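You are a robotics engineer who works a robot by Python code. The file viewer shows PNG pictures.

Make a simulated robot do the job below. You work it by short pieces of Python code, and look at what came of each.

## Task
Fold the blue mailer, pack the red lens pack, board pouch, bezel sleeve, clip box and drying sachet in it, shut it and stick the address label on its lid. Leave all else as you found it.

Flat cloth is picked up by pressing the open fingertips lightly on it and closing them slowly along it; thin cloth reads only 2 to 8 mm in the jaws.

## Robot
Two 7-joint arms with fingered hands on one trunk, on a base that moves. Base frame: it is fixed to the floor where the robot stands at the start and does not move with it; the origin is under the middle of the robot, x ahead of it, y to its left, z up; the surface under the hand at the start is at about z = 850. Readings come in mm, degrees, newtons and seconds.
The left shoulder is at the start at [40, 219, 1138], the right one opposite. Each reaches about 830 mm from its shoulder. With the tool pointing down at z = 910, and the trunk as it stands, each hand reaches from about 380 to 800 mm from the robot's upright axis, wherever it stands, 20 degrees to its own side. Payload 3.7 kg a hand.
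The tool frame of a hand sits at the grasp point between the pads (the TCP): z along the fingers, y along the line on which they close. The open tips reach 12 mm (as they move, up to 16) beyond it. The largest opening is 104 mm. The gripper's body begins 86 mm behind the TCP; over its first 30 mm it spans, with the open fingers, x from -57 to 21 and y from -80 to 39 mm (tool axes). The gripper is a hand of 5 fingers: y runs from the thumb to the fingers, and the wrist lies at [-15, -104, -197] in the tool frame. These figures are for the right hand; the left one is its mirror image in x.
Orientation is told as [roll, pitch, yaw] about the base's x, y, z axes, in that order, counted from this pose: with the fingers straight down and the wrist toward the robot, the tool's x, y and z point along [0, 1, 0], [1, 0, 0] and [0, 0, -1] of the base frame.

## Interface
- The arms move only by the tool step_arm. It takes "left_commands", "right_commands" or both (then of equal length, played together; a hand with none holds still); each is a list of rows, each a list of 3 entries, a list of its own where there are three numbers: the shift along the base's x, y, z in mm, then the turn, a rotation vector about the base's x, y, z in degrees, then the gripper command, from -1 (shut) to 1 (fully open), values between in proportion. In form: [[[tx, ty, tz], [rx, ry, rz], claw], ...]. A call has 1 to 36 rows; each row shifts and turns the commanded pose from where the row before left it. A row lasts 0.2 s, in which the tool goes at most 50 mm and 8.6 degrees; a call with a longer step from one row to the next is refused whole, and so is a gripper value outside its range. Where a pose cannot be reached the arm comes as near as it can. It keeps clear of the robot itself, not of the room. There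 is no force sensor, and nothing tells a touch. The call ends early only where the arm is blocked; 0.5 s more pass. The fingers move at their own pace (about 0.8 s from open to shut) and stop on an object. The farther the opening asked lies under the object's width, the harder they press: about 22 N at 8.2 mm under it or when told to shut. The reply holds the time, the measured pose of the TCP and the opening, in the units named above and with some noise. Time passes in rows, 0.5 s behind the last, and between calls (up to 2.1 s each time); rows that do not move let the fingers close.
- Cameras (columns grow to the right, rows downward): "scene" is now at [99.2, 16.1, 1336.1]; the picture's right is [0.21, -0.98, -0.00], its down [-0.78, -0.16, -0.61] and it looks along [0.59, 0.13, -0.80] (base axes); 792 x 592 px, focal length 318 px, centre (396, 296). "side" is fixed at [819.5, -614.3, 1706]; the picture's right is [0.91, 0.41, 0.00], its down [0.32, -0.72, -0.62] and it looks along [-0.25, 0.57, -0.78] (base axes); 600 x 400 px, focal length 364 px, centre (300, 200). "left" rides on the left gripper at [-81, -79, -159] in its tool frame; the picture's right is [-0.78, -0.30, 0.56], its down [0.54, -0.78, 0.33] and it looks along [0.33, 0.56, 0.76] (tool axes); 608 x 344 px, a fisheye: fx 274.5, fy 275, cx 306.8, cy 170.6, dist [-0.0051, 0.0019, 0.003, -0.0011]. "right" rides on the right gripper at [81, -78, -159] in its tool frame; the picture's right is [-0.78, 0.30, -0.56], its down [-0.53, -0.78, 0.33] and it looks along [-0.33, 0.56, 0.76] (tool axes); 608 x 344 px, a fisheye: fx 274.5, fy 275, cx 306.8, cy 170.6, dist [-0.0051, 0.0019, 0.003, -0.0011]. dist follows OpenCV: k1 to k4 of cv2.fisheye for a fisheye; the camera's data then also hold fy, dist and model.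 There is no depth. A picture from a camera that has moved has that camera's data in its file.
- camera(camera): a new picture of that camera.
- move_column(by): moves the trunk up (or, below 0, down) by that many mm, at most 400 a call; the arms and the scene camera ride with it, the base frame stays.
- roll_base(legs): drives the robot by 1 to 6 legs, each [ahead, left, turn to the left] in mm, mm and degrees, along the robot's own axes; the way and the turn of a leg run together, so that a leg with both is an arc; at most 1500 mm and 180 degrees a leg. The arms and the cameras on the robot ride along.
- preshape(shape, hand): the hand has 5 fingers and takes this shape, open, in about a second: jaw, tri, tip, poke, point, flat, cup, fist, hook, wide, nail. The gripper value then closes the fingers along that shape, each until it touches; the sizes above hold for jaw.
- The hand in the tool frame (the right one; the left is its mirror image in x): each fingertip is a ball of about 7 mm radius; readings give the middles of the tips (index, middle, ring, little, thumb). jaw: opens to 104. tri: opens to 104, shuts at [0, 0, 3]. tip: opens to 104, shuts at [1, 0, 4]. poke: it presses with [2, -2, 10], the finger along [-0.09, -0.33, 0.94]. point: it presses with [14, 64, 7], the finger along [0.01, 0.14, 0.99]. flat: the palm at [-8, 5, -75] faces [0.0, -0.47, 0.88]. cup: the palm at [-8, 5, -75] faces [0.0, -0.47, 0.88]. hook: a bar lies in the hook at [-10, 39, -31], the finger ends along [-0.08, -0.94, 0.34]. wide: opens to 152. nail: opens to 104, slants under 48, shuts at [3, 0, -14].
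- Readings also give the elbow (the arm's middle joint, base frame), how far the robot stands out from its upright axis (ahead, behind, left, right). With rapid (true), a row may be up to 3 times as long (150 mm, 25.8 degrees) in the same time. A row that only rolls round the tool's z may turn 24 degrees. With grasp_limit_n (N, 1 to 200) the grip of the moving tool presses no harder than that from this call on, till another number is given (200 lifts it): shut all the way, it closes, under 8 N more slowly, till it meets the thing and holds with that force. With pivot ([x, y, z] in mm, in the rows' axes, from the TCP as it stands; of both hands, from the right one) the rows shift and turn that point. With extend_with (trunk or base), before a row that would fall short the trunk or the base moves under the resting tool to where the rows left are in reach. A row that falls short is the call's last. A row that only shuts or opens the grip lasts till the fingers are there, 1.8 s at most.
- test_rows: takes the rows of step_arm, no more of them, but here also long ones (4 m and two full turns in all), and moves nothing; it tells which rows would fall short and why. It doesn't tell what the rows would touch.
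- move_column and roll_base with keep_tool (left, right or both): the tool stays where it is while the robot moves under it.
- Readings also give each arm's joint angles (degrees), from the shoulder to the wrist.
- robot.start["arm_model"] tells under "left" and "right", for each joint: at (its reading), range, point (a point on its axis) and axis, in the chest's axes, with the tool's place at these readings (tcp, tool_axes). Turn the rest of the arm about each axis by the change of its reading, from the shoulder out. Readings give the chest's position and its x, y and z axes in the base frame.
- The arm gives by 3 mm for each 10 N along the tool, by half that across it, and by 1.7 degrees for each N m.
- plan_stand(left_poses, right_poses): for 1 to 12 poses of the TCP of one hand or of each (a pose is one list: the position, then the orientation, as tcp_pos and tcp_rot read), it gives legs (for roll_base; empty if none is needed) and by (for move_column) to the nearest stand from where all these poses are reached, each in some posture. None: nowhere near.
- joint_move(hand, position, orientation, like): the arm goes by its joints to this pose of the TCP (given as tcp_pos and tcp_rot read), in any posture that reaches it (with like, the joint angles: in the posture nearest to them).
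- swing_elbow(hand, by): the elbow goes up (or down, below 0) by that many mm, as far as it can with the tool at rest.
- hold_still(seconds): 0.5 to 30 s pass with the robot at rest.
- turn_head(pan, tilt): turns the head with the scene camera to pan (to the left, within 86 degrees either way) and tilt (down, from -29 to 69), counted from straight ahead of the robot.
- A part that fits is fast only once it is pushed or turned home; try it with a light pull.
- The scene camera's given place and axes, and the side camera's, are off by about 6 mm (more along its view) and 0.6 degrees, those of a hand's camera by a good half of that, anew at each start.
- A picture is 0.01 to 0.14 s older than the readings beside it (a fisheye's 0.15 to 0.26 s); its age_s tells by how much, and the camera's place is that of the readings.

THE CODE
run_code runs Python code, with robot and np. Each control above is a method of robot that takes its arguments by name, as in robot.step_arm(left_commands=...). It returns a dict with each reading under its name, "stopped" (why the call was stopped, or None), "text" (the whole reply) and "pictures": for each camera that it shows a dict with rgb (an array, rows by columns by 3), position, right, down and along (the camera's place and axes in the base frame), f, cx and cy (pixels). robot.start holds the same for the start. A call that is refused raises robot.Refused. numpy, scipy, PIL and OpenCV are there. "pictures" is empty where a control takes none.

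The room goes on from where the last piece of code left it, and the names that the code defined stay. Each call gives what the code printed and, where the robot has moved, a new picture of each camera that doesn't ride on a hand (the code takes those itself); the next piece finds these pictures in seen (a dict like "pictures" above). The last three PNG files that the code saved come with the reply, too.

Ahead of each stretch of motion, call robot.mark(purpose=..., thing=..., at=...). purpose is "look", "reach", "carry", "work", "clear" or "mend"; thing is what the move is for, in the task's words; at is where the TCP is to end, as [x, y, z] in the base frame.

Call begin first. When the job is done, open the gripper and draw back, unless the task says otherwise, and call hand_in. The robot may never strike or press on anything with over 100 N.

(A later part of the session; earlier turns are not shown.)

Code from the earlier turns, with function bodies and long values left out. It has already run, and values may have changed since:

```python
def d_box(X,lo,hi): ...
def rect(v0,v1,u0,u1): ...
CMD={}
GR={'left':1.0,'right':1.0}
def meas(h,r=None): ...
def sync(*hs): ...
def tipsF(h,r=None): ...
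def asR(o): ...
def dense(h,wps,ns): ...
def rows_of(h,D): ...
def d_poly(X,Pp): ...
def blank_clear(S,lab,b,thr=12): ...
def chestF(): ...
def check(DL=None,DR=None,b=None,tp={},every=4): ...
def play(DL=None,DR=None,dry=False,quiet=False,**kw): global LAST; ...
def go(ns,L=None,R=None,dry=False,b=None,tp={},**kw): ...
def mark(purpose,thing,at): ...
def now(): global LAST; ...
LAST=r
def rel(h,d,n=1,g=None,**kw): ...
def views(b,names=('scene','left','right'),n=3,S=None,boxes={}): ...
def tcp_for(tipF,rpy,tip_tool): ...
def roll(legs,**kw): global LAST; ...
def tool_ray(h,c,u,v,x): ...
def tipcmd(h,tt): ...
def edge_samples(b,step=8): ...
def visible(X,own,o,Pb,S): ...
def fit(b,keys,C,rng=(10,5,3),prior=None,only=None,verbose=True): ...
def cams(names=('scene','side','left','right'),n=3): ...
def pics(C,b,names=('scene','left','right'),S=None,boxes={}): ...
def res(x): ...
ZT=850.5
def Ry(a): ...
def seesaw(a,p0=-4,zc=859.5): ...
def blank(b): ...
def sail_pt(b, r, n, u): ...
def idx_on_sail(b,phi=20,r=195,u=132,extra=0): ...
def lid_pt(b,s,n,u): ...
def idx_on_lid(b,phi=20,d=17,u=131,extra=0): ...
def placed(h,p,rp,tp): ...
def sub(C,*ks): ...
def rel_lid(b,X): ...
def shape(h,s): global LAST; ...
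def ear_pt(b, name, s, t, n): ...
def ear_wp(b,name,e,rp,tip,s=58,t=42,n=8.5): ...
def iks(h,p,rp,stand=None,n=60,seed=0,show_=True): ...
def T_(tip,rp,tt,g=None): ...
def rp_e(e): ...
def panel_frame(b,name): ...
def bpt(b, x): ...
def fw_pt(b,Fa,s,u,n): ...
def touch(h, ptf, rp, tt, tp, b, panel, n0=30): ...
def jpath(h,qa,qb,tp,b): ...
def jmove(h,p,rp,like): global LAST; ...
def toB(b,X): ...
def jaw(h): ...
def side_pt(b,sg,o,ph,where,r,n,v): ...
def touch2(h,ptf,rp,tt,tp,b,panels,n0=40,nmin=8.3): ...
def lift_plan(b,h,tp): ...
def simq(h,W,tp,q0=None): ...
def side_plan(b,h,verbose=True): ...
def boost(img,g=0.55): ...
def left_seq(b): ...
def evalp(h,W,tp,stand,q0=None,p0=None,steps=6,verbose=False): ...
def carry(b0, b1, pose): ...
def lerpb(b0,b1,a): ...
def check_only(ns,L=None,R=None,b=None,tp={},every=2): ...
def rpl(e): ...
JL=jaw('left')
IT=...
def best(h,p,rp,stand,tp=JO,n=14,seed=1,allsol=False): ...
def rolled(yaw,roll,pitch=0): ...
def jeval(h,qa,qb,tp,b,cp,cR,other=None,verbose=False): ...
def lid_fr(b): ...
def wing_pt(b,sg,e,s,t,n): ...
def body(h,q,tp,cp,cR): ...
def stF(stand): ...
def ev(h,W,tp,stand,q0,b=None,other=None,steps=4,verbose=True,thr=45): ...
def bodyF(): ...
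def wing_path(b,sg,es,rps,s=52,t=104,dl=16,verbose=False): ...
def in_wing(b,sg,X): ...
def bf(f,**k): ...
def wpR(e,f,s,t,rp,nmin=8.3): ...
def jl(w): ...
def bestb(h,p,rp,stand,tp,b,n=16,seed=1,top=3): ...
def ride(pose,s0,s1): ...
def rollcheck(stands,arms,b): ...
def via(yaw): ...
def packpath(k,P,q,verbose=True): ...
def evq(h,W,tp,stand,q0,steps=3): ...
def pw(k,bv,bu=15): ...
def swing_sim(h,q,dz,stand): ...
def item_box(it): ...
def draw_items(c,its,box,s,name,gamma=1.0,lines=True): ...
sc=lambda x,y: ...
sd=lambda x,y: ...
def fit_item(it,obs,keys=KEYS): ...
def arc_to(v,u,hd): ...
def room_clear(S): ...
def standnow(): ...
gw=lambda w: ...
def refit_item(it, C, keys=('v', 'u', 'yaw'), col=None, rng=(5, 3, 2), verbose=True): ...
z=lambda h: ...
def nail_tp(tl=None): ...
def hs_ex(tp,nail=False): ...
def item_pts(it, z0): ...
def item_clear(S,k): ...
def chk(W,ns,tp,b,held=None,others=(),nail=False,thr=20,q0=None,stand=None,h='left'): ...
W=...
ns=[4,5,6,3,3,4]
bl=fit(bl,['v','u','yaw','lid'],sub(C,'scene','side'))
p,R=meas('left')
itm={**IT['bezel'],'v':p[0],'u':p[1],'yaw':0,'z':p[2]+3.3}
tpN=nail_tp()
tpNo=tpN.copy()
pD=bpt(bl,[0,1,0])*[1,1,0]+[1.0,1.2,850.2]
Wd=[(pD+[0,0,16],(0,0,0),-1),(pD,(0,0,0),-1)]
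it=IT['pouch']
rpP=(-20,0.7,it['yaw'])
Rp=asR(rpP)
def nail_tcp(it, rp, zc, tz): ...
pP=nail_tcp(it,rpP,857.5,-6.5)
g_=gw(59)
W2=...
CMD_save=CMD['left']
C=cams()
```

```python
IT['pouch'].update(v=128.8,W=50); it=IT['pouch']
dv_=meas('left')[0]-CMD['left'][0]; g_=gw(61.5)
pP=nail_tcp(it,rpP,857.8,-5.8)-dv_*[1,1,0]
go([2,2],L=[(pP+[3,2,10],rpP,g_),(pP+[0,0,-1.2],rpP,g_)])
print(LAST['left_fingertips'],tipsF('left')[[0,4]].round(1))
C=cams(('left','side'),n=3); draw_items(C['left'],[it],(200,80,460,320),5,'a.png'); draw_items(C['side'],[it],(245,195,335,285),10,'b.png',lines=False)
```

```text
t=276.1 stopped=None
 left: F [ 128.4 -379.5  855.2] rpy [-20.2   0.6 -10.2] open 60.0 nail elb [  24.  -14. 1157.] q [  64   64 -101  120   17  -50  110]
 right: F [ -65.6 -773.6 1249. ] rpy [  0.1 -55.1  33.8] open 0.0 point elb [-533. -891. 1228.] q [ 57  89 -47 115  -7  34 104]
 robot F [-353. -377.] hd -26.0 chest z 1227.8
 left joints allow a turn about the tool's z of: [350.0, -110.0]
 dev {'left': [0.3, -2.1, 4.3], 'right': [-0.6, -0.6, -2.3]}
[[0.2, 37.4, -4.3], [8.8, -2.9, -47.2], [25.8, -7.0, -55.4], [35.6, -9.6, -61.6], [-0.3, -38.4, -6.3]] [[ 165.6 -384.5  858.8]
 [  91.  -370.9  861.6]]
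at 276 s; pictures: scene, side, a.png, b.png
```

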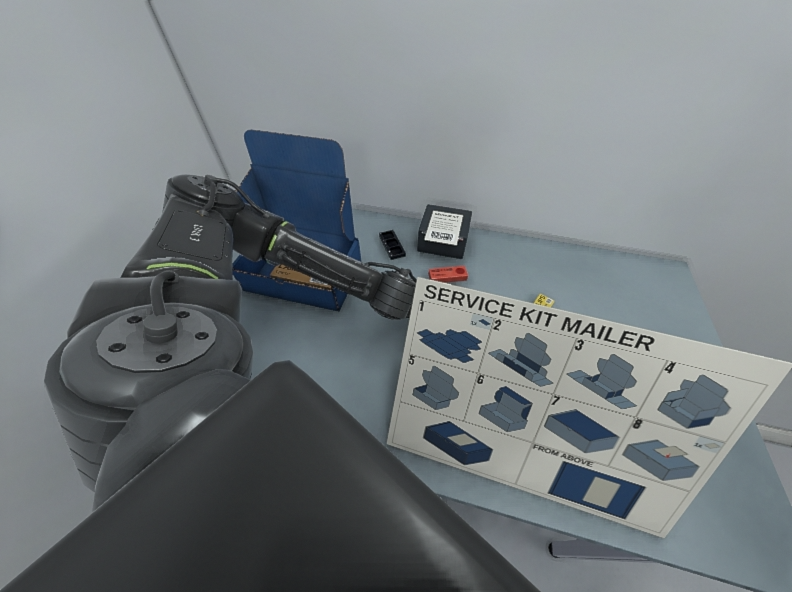

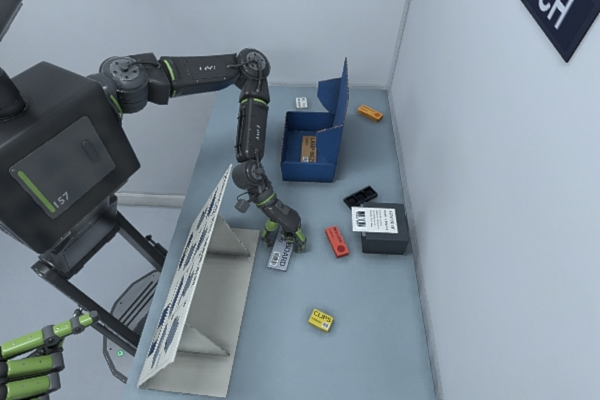

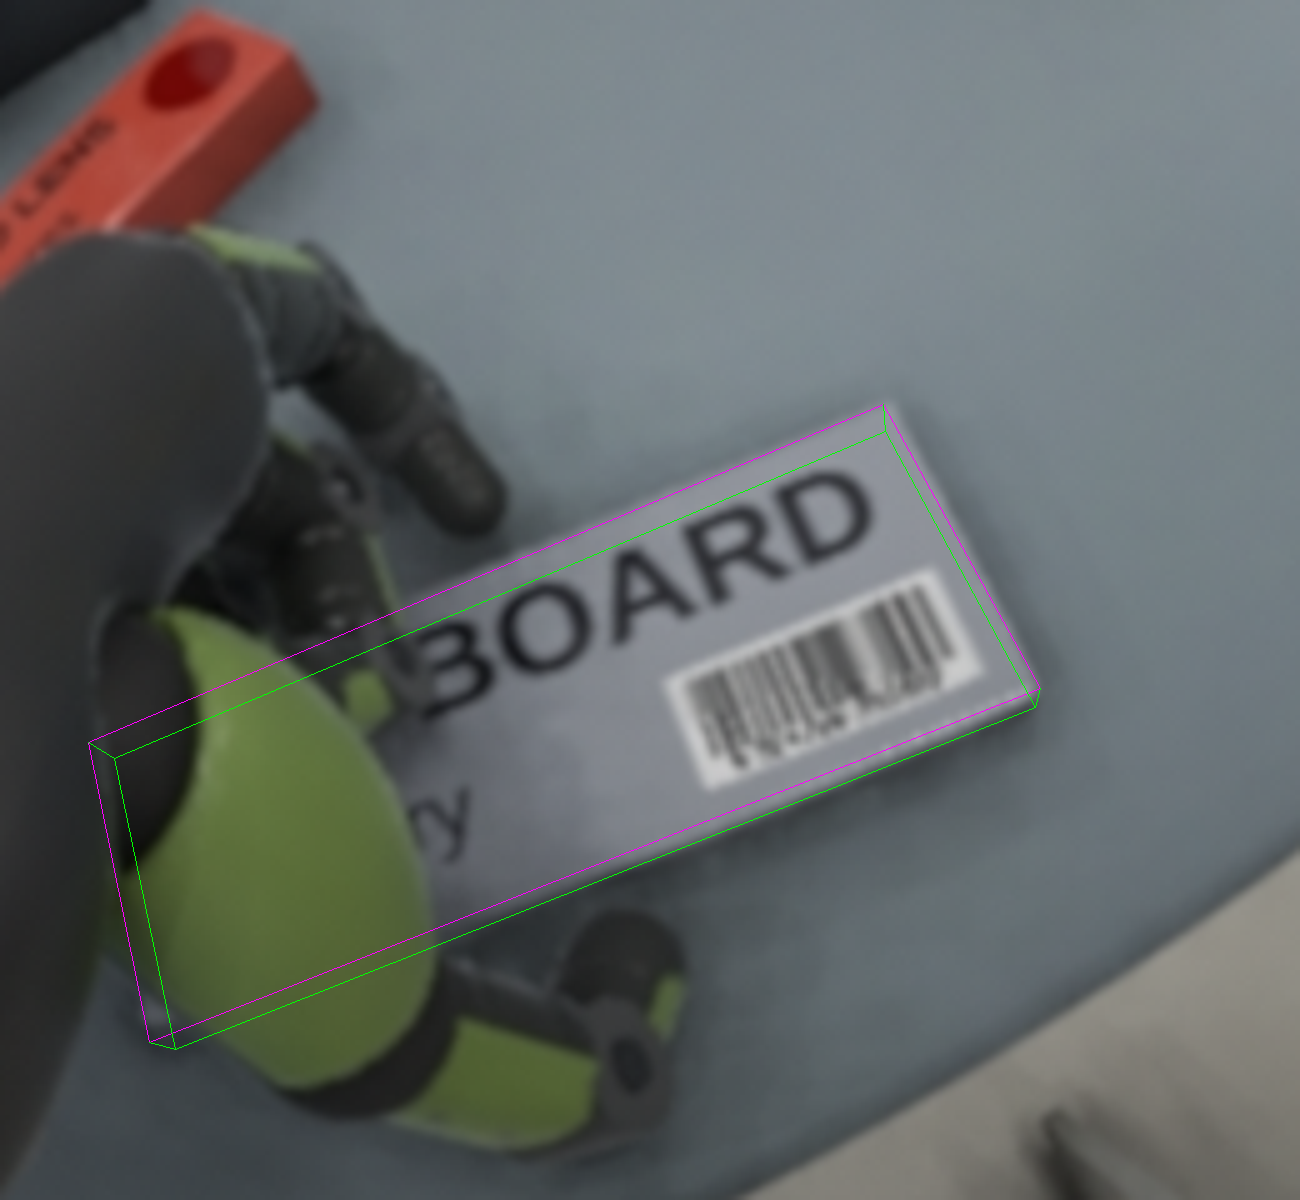

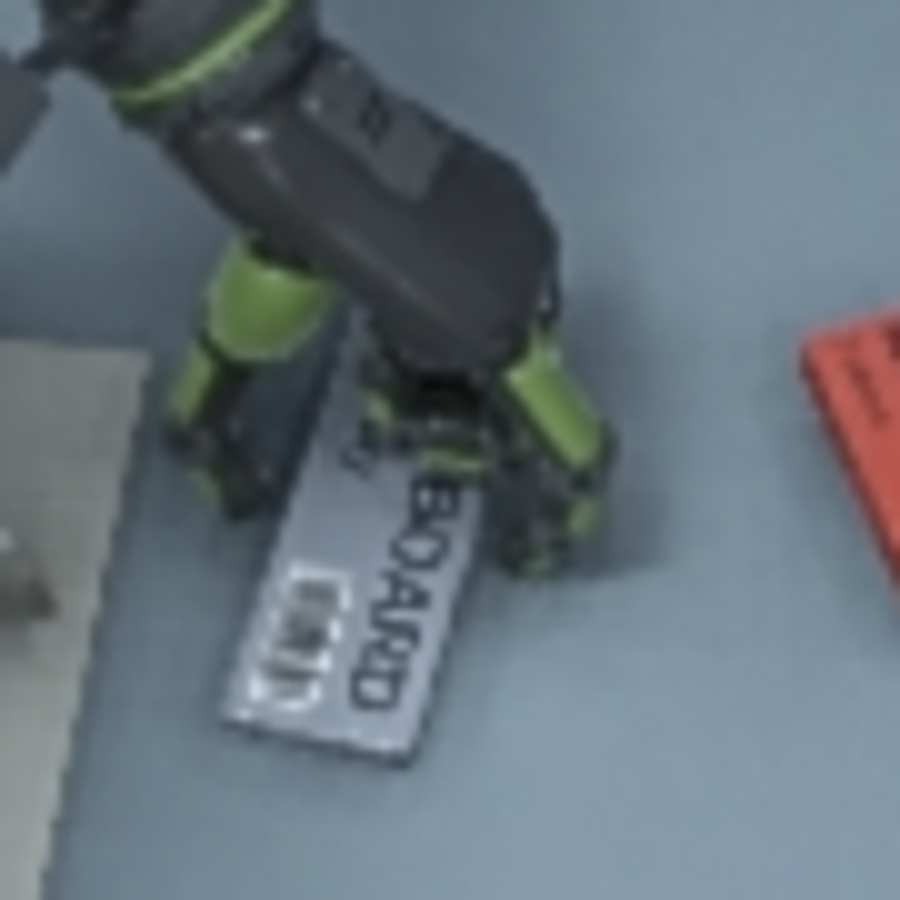

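```python
p0=CMD['left'][0].copy()
go([1,1,5],L=[(p0+[0,0.5,-0.5],rpP,gw(57)),(p0+[0,1,-1.5],rpP,-1),(p0+[0,1,-1.5],rpP,-1)],grasp_limit_n=6)
print(LAST['left_fingertips'],tipsF('left')[[0,4]].round(1)); zg=meas('left')[0][2]
C=cams(('left','side'),n=3); draw_items(C['left'],[it],(200,80,460,320),5,'a.png',lines=False)
```

```text
t=278.2 stopped=None
 left: F [ 128.8 -378.3  849.2] rpy [-20.2   0.5 -10.2] open 53.5 nail elb [  22.  -12. 1153.] q [  63   64 -101  120   16  -50  110]
 right: F [ -66.1 -773.7 1250.3] rpy [  0.2 -55.1  33.8] open 0.0 point elb [-527. -888. 1229.] q [ 57  89 -47 115  -7  34 104]
 robot F [-353. -377.] hd -26.0 chest z 1226.5
 left joints allow a turn about the tool's z of: [350.0, -110.0]
 dev {'left': [0.6, -1.9, -0.2], 'right': [-1.1, -0.7, -1.0]}
[[-1.3, 29.0, -9.4], [9.3, -1.8, -58.6], [24.9, -3.8, -64.8], [36.6, -4.6, -70.1], [-0.8, -31.2, -9.3]] [[ 157.8 -381.4  858.2]
 [  98.6 -370.3  858.5]]
at 278 s; pictures: scene, side, a.png
```

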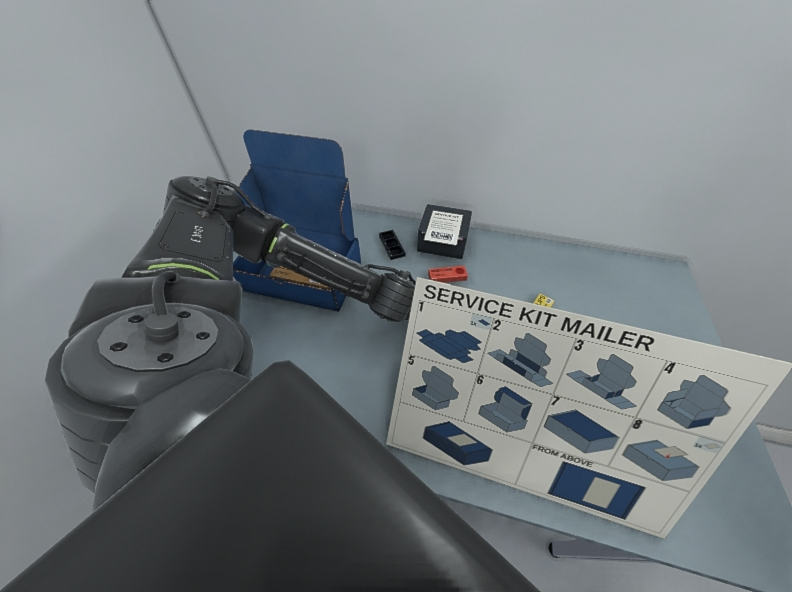

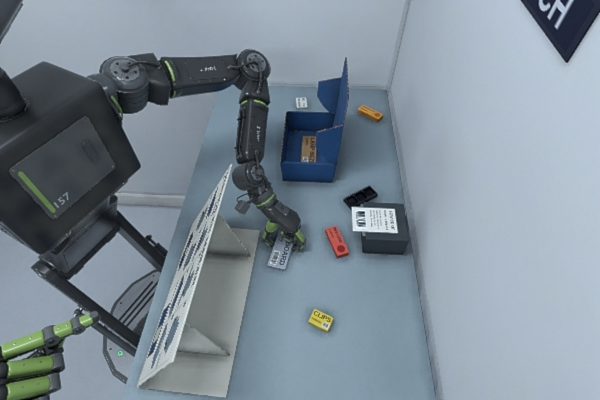

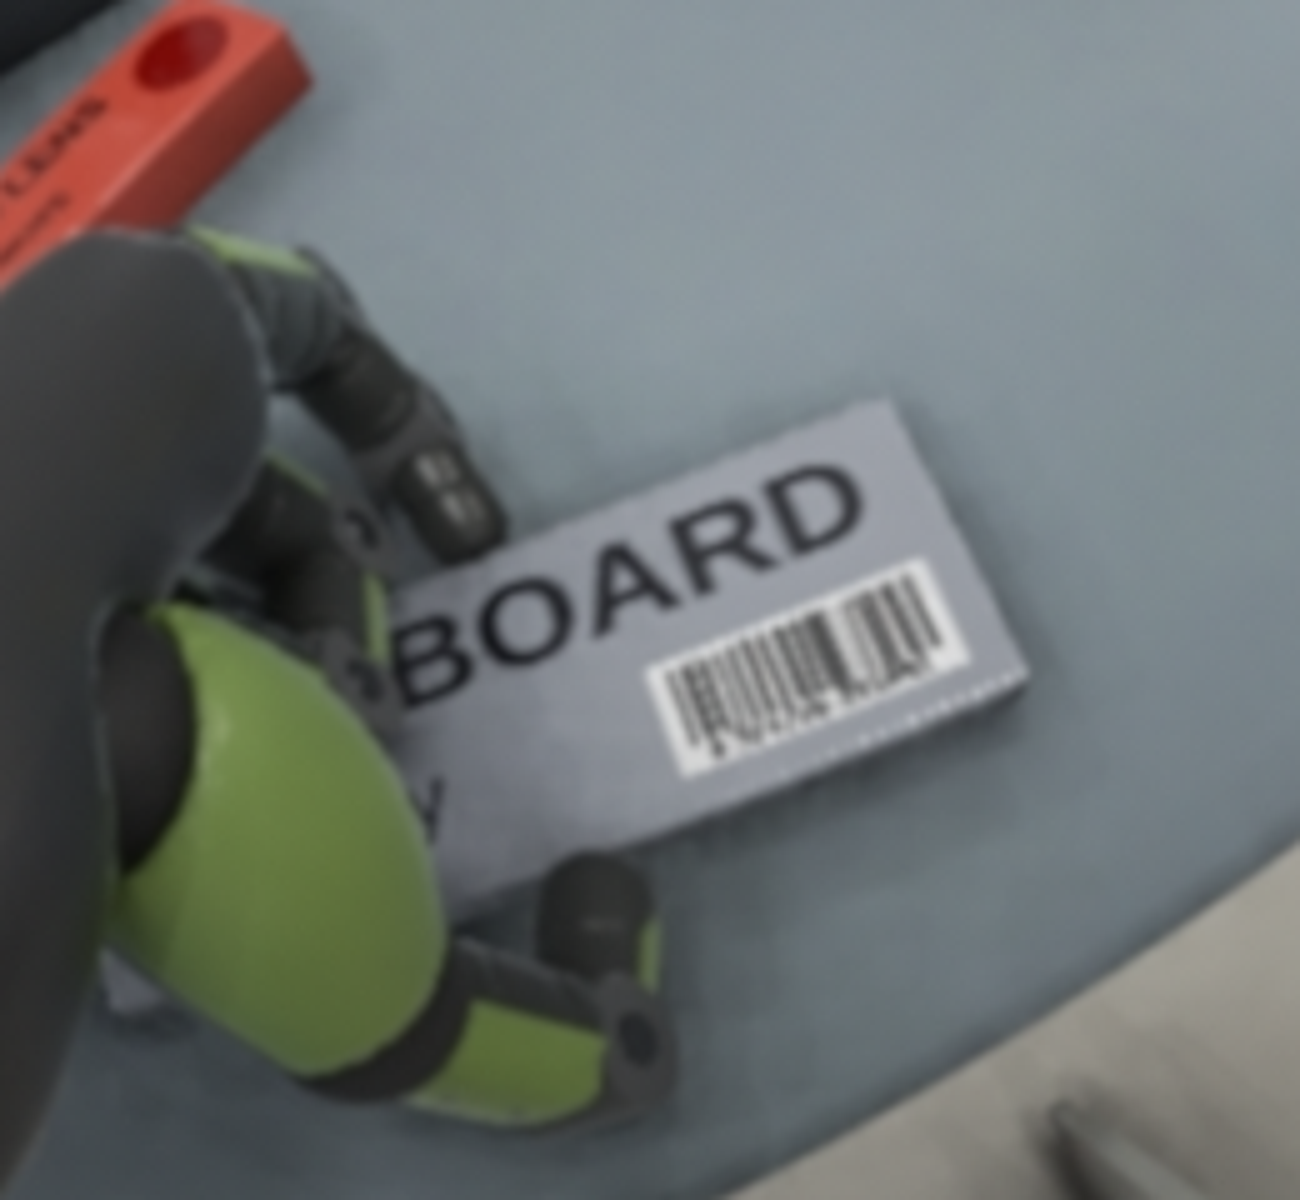

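```python
p1=CMD['left'][0].copy()
mark('carry','board pouch',bpt(bl,[0,-5,7]))
go([1,2],L=[(p1+[0.5,0,4],rpP,-1),(p1+[8,3,19],rpP,-1)])
print(LAST['left_fingertips'])
C=cams(('left','side'),n=3); draw_items(C['left'],[it],(200,80,460,320),5,'a.png',lines=False); draw_items(C['side'],[it],(245,195,335,285),10,'b.png',lines=False)
# pouch in the tool frame
pg_,Rg_=np.array([128.8,-378.3,849.2]),asR((-20.2,0.5,-10.2))
def held_from(it,p,R):
    a=np.radians(it['yaw']); ew=np.array([np.cos(a),np.sin(a),0]); el=np.array([-np.sin(a),np.cos(a),0]); c=np.array([it['v'],it['u'],it.get('z',ZT)])
    X=np.array([c+el*x+ew*y+[0,0,h] for x in np.linspace(-it['L']/2,it['L']/2,9) for y in (-it['W']/2,0,it['W']/2) for h in (0,it['H'])])
    return np.c_[(X-p)@R,np.full(len(X),0.5)]
heldP=held_from({**it,'v':128.2,'H':7.5},pg_,Rg_)
r0=(-20,0.7,0)
W=[([166,-300,912],(-20,0.7,-10)),([122,-175,952],(-20,0.7,-9)),([128,-80,952],(-20,0.7,-3)),(bpt(bl,[-3,-8,90]),r0),(bpt(bl,[0,-6,22]),r0),(bpt(bl,[0,-6,7]),r0)]
ns=[4,5,3,3,3,2]
chk(W,ns,nail_tp(),bl,heldP,('lens','bezel'),nail=True)
```

```text
t=279.2 stopped=None
 left: F [ 137.9 -374.8  868. ] rpy [-20.2   0.7 -10. ] open 53.4 nail elb [  21.   -9. 1161.] q [  66   65 -100  121   21  -50  107]
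 right: F [ -66.1 -773.5 1250.4] rpy [  0.2 -55.1  33.8] open 0.0 point elb [-527. -888. 1229.] q [ 57  89 -47 115  -7  34 104]
 robot F [-353. -377.] hd -26.0 chest z 1226.5
 left joints allow a turn about the tool's z of: [360.0, -110.0]
 dev {'left': [1.7, -1.4, -0.4], 'right': [-1.1, -0.5, -0.9]}
[[-1.5, 29.6, -10.1], [9.3, -1.8, -58.6], [24.9, -3.8, -64.8], [36.6, -4.6, -70.1], [-1.1, -32.0, -11.0]]
  [ 166 -300  912] [-20   1 -10] q [  74   80 -101  122   36  -41   90] elb [ -27   49 1203] step [24  0] {'board': 32}
  [ 122 -175  952] [-20   1  -9] q [ 73 108 -98 129  58 -30  61] elb [-159  112 1247] step [30  0] {'board': 38, 'oR': (19, 'item'), 'sR': (19, 'item'), 'iR': (19, 'item')}
  [128 -80 952] [-20   1  -3] q [ 66 117 -96 120  83 -20  36] elb [-202  115 1276] step [34  2] {'wR': (15, 'pip')}
  [182 -24 942] [-20   1   0] q [ 69 111 -97 103 105 -22  13] elb [-174  114 1259] step [33  1] {}
  [185 -22 874] [-20   1   0] q [  73  104 -112   96  114  -12    2] elb [-142  108 1237] step [29  0] {'lid': (18, 'pip'), 'F': (11, 'f4'), 'B': (14, 'pip'), 'bezel': (15, 'item')}
  [185 -22 859] [-20   1   0] q [  76  102 -117   95  119  -10   -2] elb [-135  106 1230] step [10  0] {'table': 8, 'base': (6, 'item'), 'F': (9, 'f4'), 'B': (12, 'pip'), 'bezel': (0, 'item')}
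at 279 s; pictures: scene, side, a.png, b.png
```

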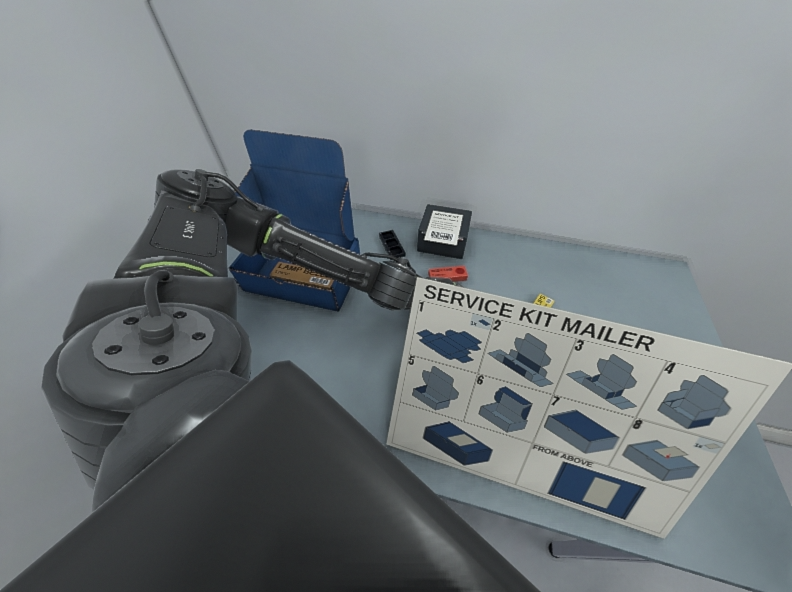

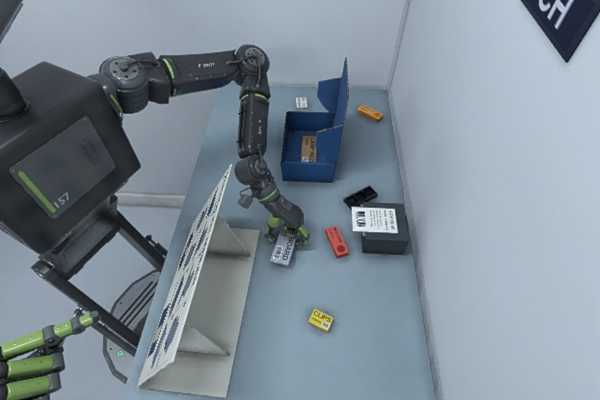

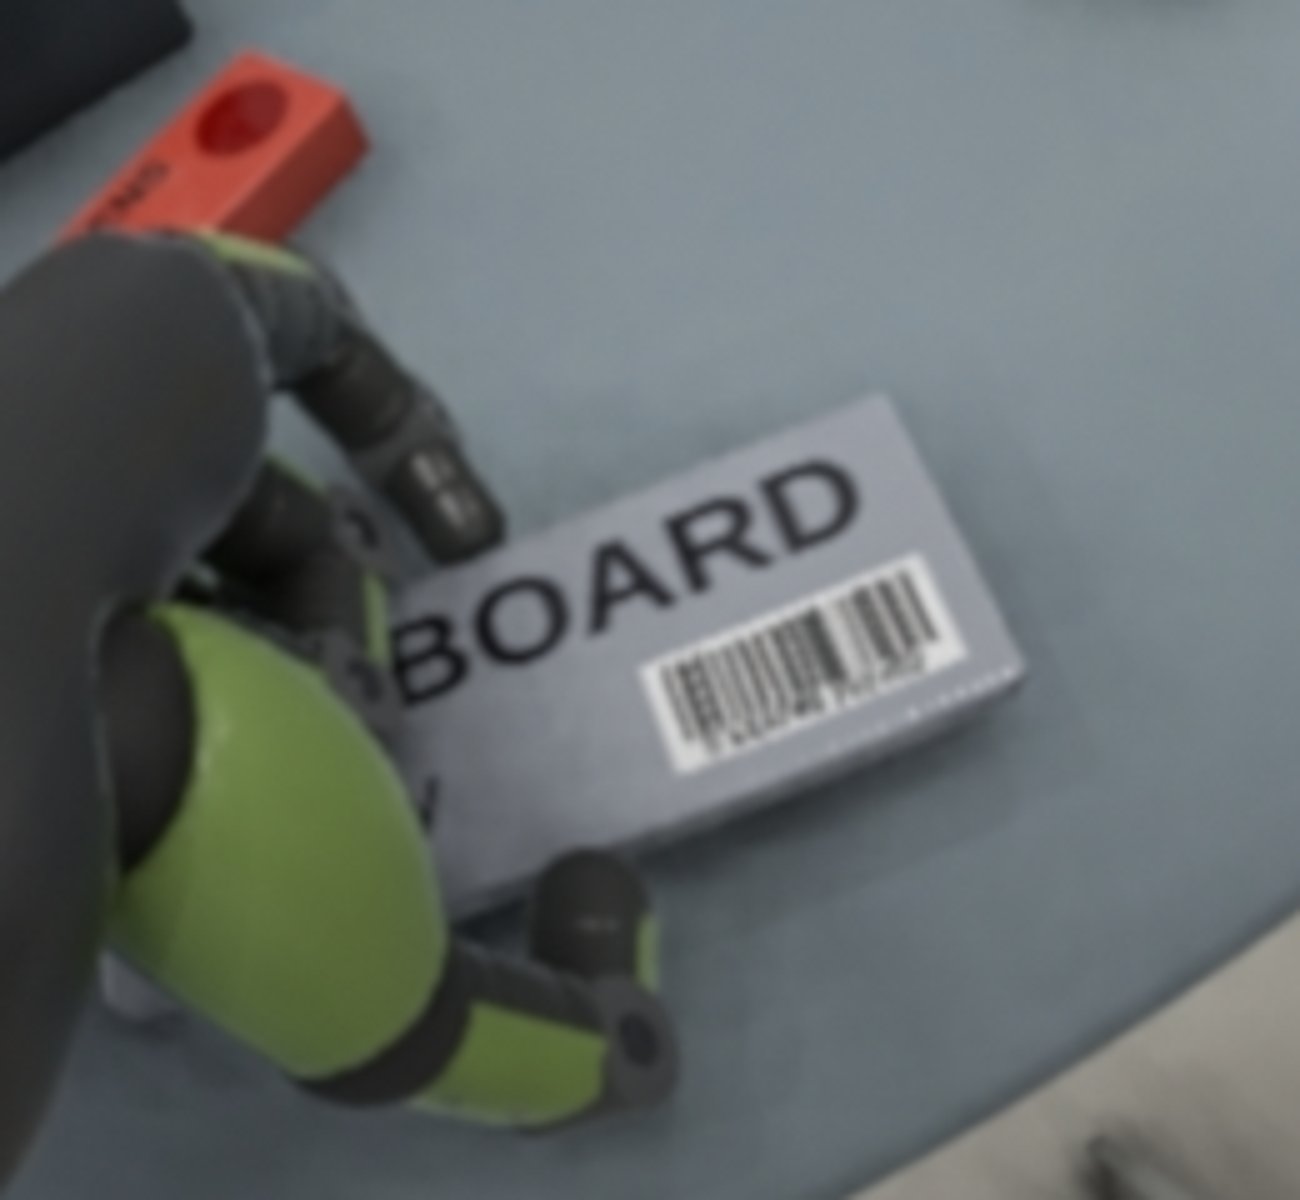

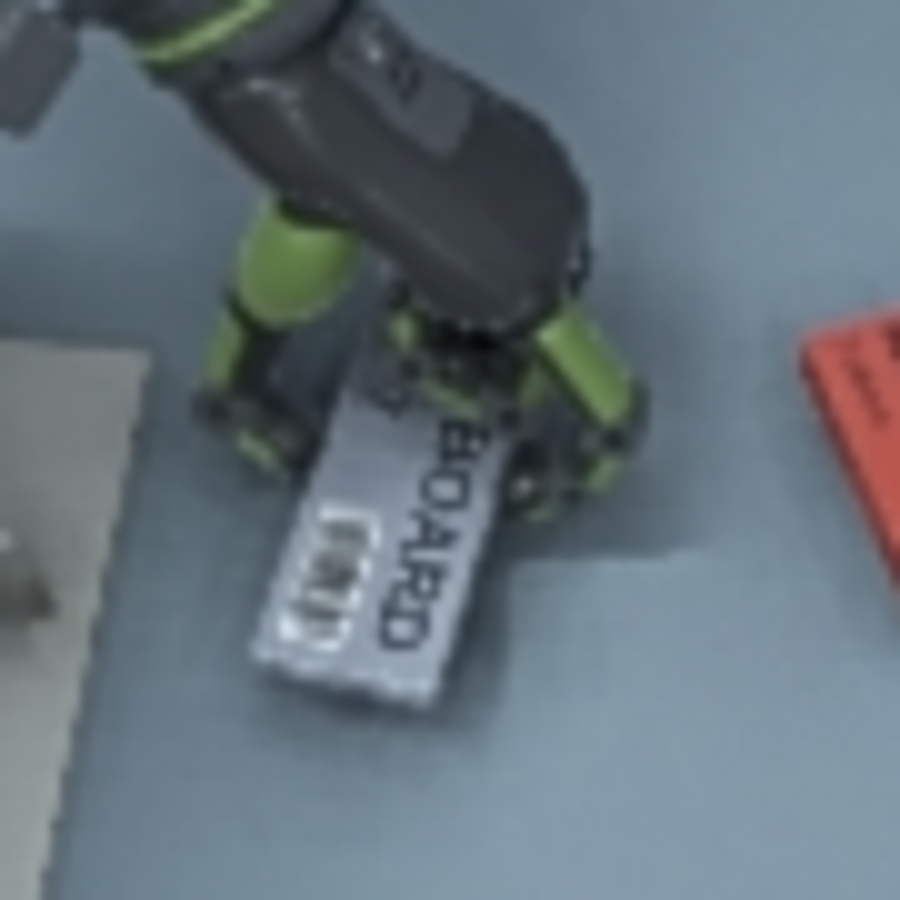

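```python
W[2]=([125,-80,952],(-20,0.7,-4)); r0=(-20,0.7,-1)
W[3]=(bpt(bl,[-3,-8,90]),r0); W[4]=(bpt(bl,[0,-4,20]),r0)
go(ns[:5],L=W[:5])
print(LAST['left_fingertips'])
C=cams(); p,R=meas('left'); X=heldP[:,:3]@R.T+p; print(toB(bl,X.mean(0)).round(1),X[:,2].min().round(1))
itm={**IT['pouch'],'v':X.mean(0)[0],'u':X.mean(0)[1],'yaw':-1,'z':X[:,2].min()}
draw_items(C['left'],[itm,IT['bezel']],(100,0,560,344),3,'a.png'); draw_items(C['side'],[itm],(240,50,400,200),7,'b.png')
```

```text
t=283.4 stopped=None
 left: F [186.6 -21.  871.4] rpy [-19.8   0.7  -0.9] open 52.8 nail elb [-144.  107. 1236.] q [  74  104 -112   96  117  -13   -2]
 right: F [ -66.2 -771.7 1250.3] rpy [  0.2 -55.   33.7] open 0.0 point elb [-529. -890. 1224.] q [ 58  88 -46 115  -8  34 106]
 robot F [-353. -377.] hd -26.0 chest z 1224.5
 left joints allow a turn about the tool's z of: [0.0, 0.0]
 dev {'left': [1.3, -0.8, -0.1], 'right': [-1.2, 1.2, -1.0]}
[[-0.8, 28.3, -9.9], [9.3, -1.8, -58.6], [24.9, -3.8, -64.8], [36.6, -4.6, -70.1], [-1.1, -32.0, -11.0]]
[ 0.5 -3.5 25. ] 872.2
at 283 s; pictures: scene, side, a.png, b.png
```

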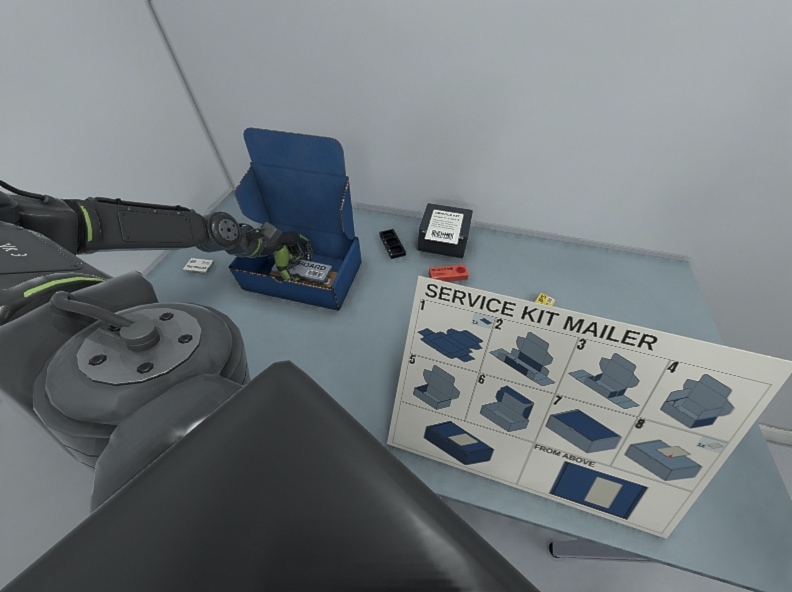

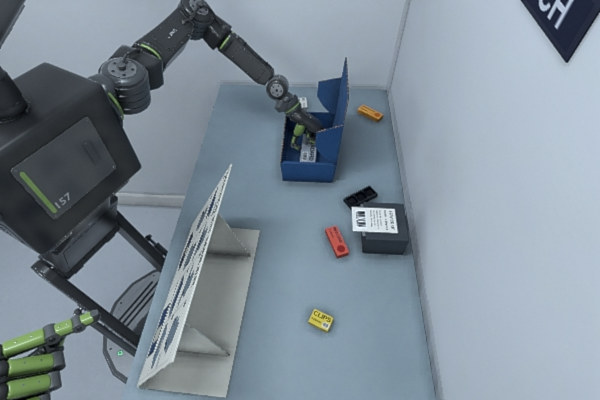

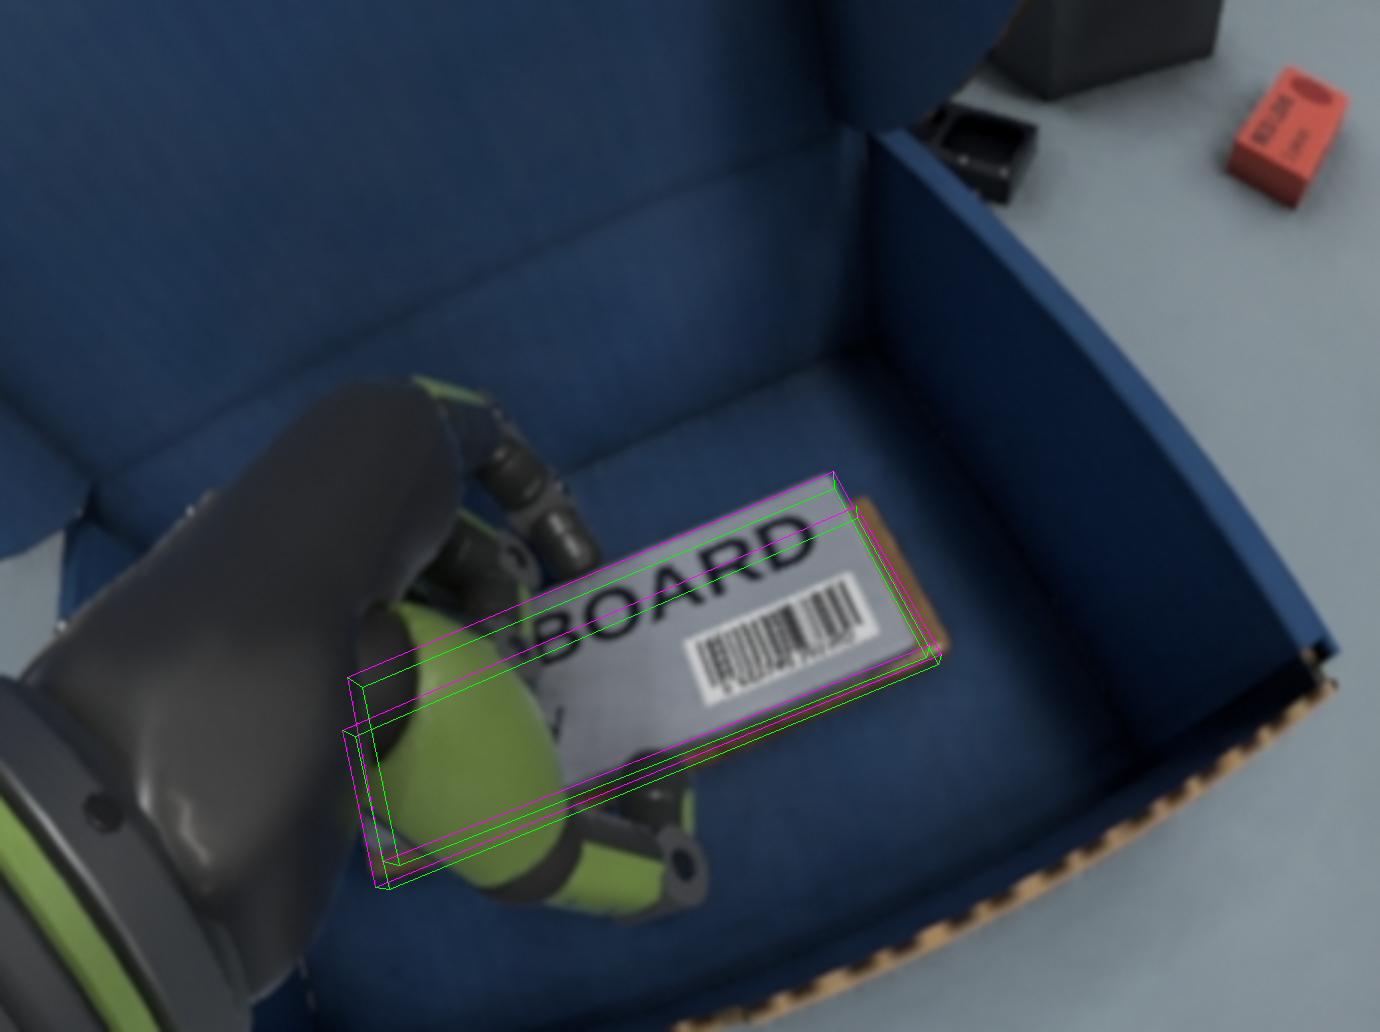

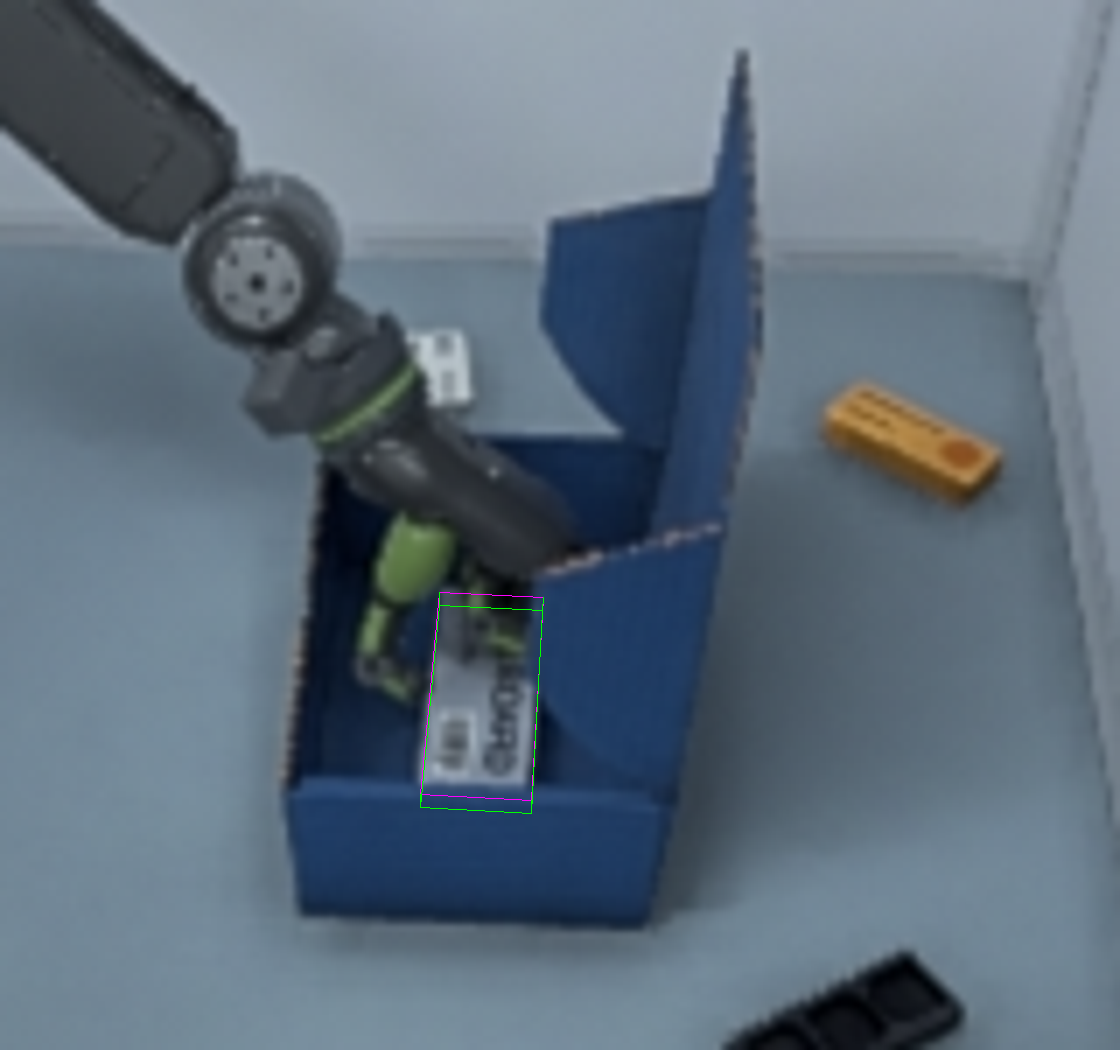

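```python
pD=CMD['left'][0]+[0,1,-12.2]; g_=gw(60)
it=IT['lens']; a=np.radians(it['yaw']); el=np.array([-np.sin(a),np.cos(a),0]); ew=np.array([np.cos(a),np.sin(a),0])
rpL=(0,-8,it['yaw']); pLn=np.array([it['v'],it['u'],861.0])+el*19-asR(rpL)@np.array([0,0,3.7]); print(pLn)
W2=[(pD+[0,1.5,4.5],r0,g_),(pD+[-2,6,42],(-15,0.5,-1),g_),(bpt(bl,[-34,-12,102]),(-6,0,-4),g_),([116,-140,955],(0,0,-6),g_),(pLn+[-62,20,52],(0,-6,14),g_)]
CMD_save=CMD['left']; CMD['left']=(pD,asR(r0))
q=chk(W2,[2,2,2,4,5],tpNo,bl,None,('lens',),nail=True)
CMD['left']=(W2[-1][0],asR(W2[-1][1])); GRs=GR['left']; GR['left']=1
W3=[(pLn-ew*14+[0,0,28],rpL,gw(50)),(pLn-ew*2+[0,0,13],rpL,gw(46)),(pLn,rpL,gw(46))]
chk(W3,[3,2,2],JL,bl,None,('lens',),q0=q)
CMD['left']=CMD_save; GR['left']=GRs
```

```text
[ 265.13299374 -337.29604633  864.66399185]
  [185 -18 864] [-20   1  -1] q [  77  103 -116   94  121  -13   -6] elb [-140  108 1229] step [3 0] {'table': 8, 'base': (6, 'f0'), 'F': (11, 'f4'), 'B': (9, 'pip')}
  [183 -13 901] [-15   0  -1] q [ 58 107 -95 101  98 -14  18] elb [-149  108 1262] step [23  3] {'F': (12, 'f4'), 'B': (12, 'pip'), 'lid': (16, 'pip')}
  [151 -28 954] [-6  0 -4] q [ 53 116 -84 116  70 -24  42] elb [-184  108 1299] step [34  5] {}
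  [ 116 -140  955] [ 0  0 -6] q [ 62 106 -85 137  41 -51  72] elb [-145  108 1260] step [34  2] {'wR': (19, 'pip')}
  [ 203 -317  917] [ 0 -6 14] q [ 65  57 -84 117  29 -92 103] elb [  42  -45 1145] step [50  4] {'board': 0}
  [ 252 -342  893] [ 0 -8 21] q [ 65  47 -84 101  27 -91 104] elb [  59  -93 1128] step [26  2] {'board': 32, 'label': 9, 'lens': (16, 'f1')}
  [ 263 -338  878] [ 0 -8 21] q [ 64  46 -85  97  26 -88 104] elb [  58  -95 1123] step [11  0] {'table': 11, 'label': -3, 'lens': (6, 'f1')}
  [ 265 -337  865] [ 0 -8 21] q [ 63  46 -85  96  25 -86 105] elb [  56  -97 1118] step [7 0] {'table': -2, 'label': 0, 'lens': (5, 'f0')}
at 283 s; pictures: none, as the robot has not moved
```

```python
def NL(g):   # nail tips for a grip command
    o=(g+1)*52+1; d=np.interp(o,[1,45,52.5,57,61.5,105],[14,54,61,71,76,112])/2; z=np.interp(o,[1,45,52.5,57,61.5,105],[-14,-12.5,-10.6,-7,-5.3,3])
    t=tpNo.copy(); t[0]=[-0.7,d,z]; t[4]=[-0.5,-d,z]; return t
CMD_save=CMD['left']; GRs=GR['left']
for rl,pt in ((-25,-3),(-32,-4)):
    rpL=(rl,pt,it['yaw']); pLn=nail_tcp(it,rpL,861.0,-12.5)+el*2; print(rl,pLn)
    gl=gw(45)
    W2=[(pD+[0,1.5,4.5],r0,g_),(pD+[-2,6,42],(-17,0.5,-1),g_),(bpt(bl,[-34,-12,102]),(-14,0,-4),gw(55)),([119,-140,953],(-14,0,-6),gw(50)),([185,-255,925],(-20,-2,6),gl),(pLn-ew*34+el*10+[0,0,22],rpL,gl)]
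    W3=[(pLn-ew*4+[0,0,19],rpL,gl),(pLn,rpL,gl)]
    CMD['left']=(pD,asR(r0)); GR['left']=g_
    q=chk(W2+W3,[2,2,2,4,4,3,2,2],NL,bl,None,('lens',),nail=True,thr=25)
CMD['left']=CMD_save; GR['left']=GRs
```

```text
-25 [ 274.11152514 -357.14512814  849.44915579]
  [185 -18 864] [-20   1  -1] q [  77  103 -116   94  121  -13   -6] elb [-140  108 1229] step [3 0] {'table': 8, 'base': (6, 'f0'), 'F': (11, 'f4'), 'B': (8, 'pip'), 'lid': (24, 'f0')}
  [183 -13 901] [-17   1  -1] q [  64  107 -100  100  106  -16   10] elb [-154  110 1254] step [23  2] {'base': (23, 'f0'), 'F': (12, 'f4'), 'B': (11, 'pip'), 'lid': (16, 'pip')}
  [151 -28 954] [-14   0  -4] q [ 59 116 -90 112  95 -21  20] elb [-193  112 1287] step [35  2] {'F': (24, 'f4')}
  [ 119 -140  953] [-14   0  -6] q [ 64 111 -91 131  52 -31  66] elb [-173  113 1267] step [34  1] {'wR': (19, 'pip')}
  [ 185 -255  925] [-20  -2   6] q [ 72  84 -98 125  28 -50 106] elb [ -46   64 1207] step [38  3] {'wR': (24, 'f3')}
  [ 239 -360  871] [-25  -3  21] q [ 67  57 -97 108  18 -65 131] elb [  41  -43 1148] step [52  5] {'board': 49, 'lens': (9, 'f0'), 'table': 23, 'label': 16}
  [ 270 -359  868] [-25  -3  21] q [ 68  56 -97 101  21 -60 128] elb [  46  -51 1149] step [19  0] {'table': 20, 'disp': 12, 'label': -9, 'lens': (7, 'f0')}
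  [ 274 -357  849] [-25  -3  21] q [ 66  54 -97  98  19 -58 129] elb [  46  -55 1141] step [12  0] {'table': 1, 'disp': 8, 'label': -5, 'lens': (3, 'f4')}
-32 [ 274.74095931 -358.37876462  850.12897123]
  [185 -18 864] [-20   1  -1] q [  77  103 -116   94  121  -13   -6] elb [-140  108 1229] step [3 0] {'table': 8, 'base': (6, 'f0'), 'F': (11, 'f4'), 'B': (8, 'pip'), 'lid': (24, 'f0')}
  [183 -13 901] [-17   1  -1] q [  64  107 -100  100  106  -16   10] elb [-154  110 1254] step [23  2] {'base': (23, 'f0'), 'F': (12, 'f4'), 'B': (11, 'pip'), 'lid': (16, 'pip')}
  [151 -28 954] [-14   0  -4] q [ 59 116 -90 112  95 -21  20] elb [-193  112 1287] step [35  2] {'F': (24, 'f4')}
  [ 119 -140  953] [-14   0  -6] q [ 64 111 -91 131  52 -31  66] elb [-173  113 1267] step [34  1] {'wR': (19, 'pip')}
  [ 185 -255  925] [-20  -2   6] q [ 72  84 -98 125  28 -50 106] elb [ -46   64 1207] step [38  3] {'wR': (24, 'f3')}
  [ 239 -361  872] [-32  -4  21] q [ 63  59 -97 109  10 -60 139] elb [  32  -30 1143] step [53  6] {'lens': (9, 'f0'), 'table': 23, 'label': 18}
  [ 271 -360  869] [-32  -4  21] q [ 65  58 -96 103  12 -55 136] elb [  37  -38 1144] step [19  0] {'table': 20, 'label': -6, 'lens': (8, 'f0'), 'disp': 13}
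  [ 275 -358  850] [-32  -4  21] q [ 63  57 -97  99  10 -53 138] elb [  38  -43 1136] step [12  0] {'table': 1, 'disp': 9, 'label': -2, 'lens': (2, 'f4')}
at 283 s; pictures: none, as the robot has not moved
```

```python
def labcl(tp,p,rp,nail):
    S,lab=hs_ex(np.array(tp),nail); S[:,:3]=S[:,:3]@asR(rp).T+p; d=d_box(S[:,:3],[308,-362,925.5],[423,-286,927])-S[:,3]; d2=d_box(S[:,:3],[341,-383,850],[449,-267,924])-S[:,3]
    o={}
    for l,x in zip(lab,d):
        if x<min(14,o.get(l,99)): o[l]=round(x)
    return o,'disp',round(d2.min()),'tab',round((S[:,2]-S[:,3]).min()-ZT)
for rl,pt,yw,off in ((-25,-3,20.6,2),(-32,-8,20.6,4),(-40,-8,20.6,4),(-45,-8,20.6,4),(0,-10,20.6,6),(-25,-12,20.6,6)):
    rp=(rl,pt,yw); p=nail_tcp(it,rp,862,-12.5)+el*off-ew*3
    print('nail',rp,labcl(NL(gw(44)),p,rp,True),labcl(NL(gw(44)),p+[0,0,16]-ew*2,rp,True))
tpT=tpNo.copy(); tpT[0]=[-0.7,28,4]; tpT[4]=[-0.5,-28,3]
for rl,pt,yw,off in ((-25,-8,20.6,6),(-35,-8,20.6,6),(0,-10,20.6,8)):
    rp=(rl,pt,yw); p=nail_tcp(it,rp,862,3.5)+el*off-ew*3
    print('tip',rp,labcl(tpT,p,rp,False),labcl(tpT,p+[0,0,16]-ew*2,rp,False))
S,lab=hs_ex(NL(gw(44)),True)
for f in ('f0','f1','f2','f3'): print(f,S[[l==f for l in lab]][:,:3].round()[[0,4,5,-1]].tolist())
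```

```text
nail (-25, -3, 20.6) ({'f0': 5}, 'disp', 14, 'tab', 2) ({'f0': -7, 'f1': 13, 'pip': 10}, 'disp', 16, 'tab', 18)
nail (-32, -8, 20.6) ({'f0': 8}, 'disp', 18, 'tab', 0) ({'f0': -5, 'pip': 7}, 'disp', 20, 'tab', 16)
nail (-40, -8, 20.6) ({'f0': 11}, 'disp', 19, 'tab', 0) ({'f0': -2, 'pip': 9}, 'disp', 21, 'tab', 16)
nail (-45, -8, 20.6) ({'f0': 13}, 'disp', 19, 'tab', 0) ({'f0': 0, 'pip': 11}, 'disp', 21, 'tab', 16)
nail (0, -10, 20.6) ({'f0': 0}, 'disp', 15, 'tab', -1) ({'f0': -9, 'f1': 8, 'pip': 2}, 'disp', 17, 'tab', 15)
nail (-25, -12, 20.6) ({'f0': 5}, 'disp', 20, 'tab', -2) ({'f0': -7, 'pip': 2}, 'disp', 22, 'tab', 14)
tip (-25, -8, 20.6) ({'f0': 8}, 'disp', 34, 'tab', 0) ({'f0': 2, 'f1': 10}, 'disp', 36, 'tab', 16)
tip (-35, -8, 20.6) ({'f0': 12}, 'disp', 36, 'tab', 0) ({'f0': 5, 'f1': 14}, 'disp', 38, 'tab', 16)
tip (0, -10, 20.6) ({'f0': 2, 'f1': 10}, 'disp', 29, 'tab', -1) ({'f0': -1, 'f1': 6}, 'disp', 32, 'tab', 15)
f0 [[-12.0, 22.0, -80.0], [-8.0, 49.0, -56.0], [-7.0, 55.0, -50.0], [-1.0, 27.0, -13.0]]
f1 [[8.0, 25.0, -80.0], [8.0, 38.0, -46.0], [8.0, 41.0, -38.0], [9.0, -2.0, -59.0]]
f2 [[27.0, 20.0, -80.0], [26.0, 32.0, -46.0], [26.0, 35.0, -38.0], [24.0, -4.0, -66.0]]
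f3 [[45.0, 10.0, -84.0], [43.0, 29.0, -57.0], [43.0, 34.0, -51.0], [36.0, -5.0, -71.0]]
at 283 s; pictures: none, as the robot has not moved
```

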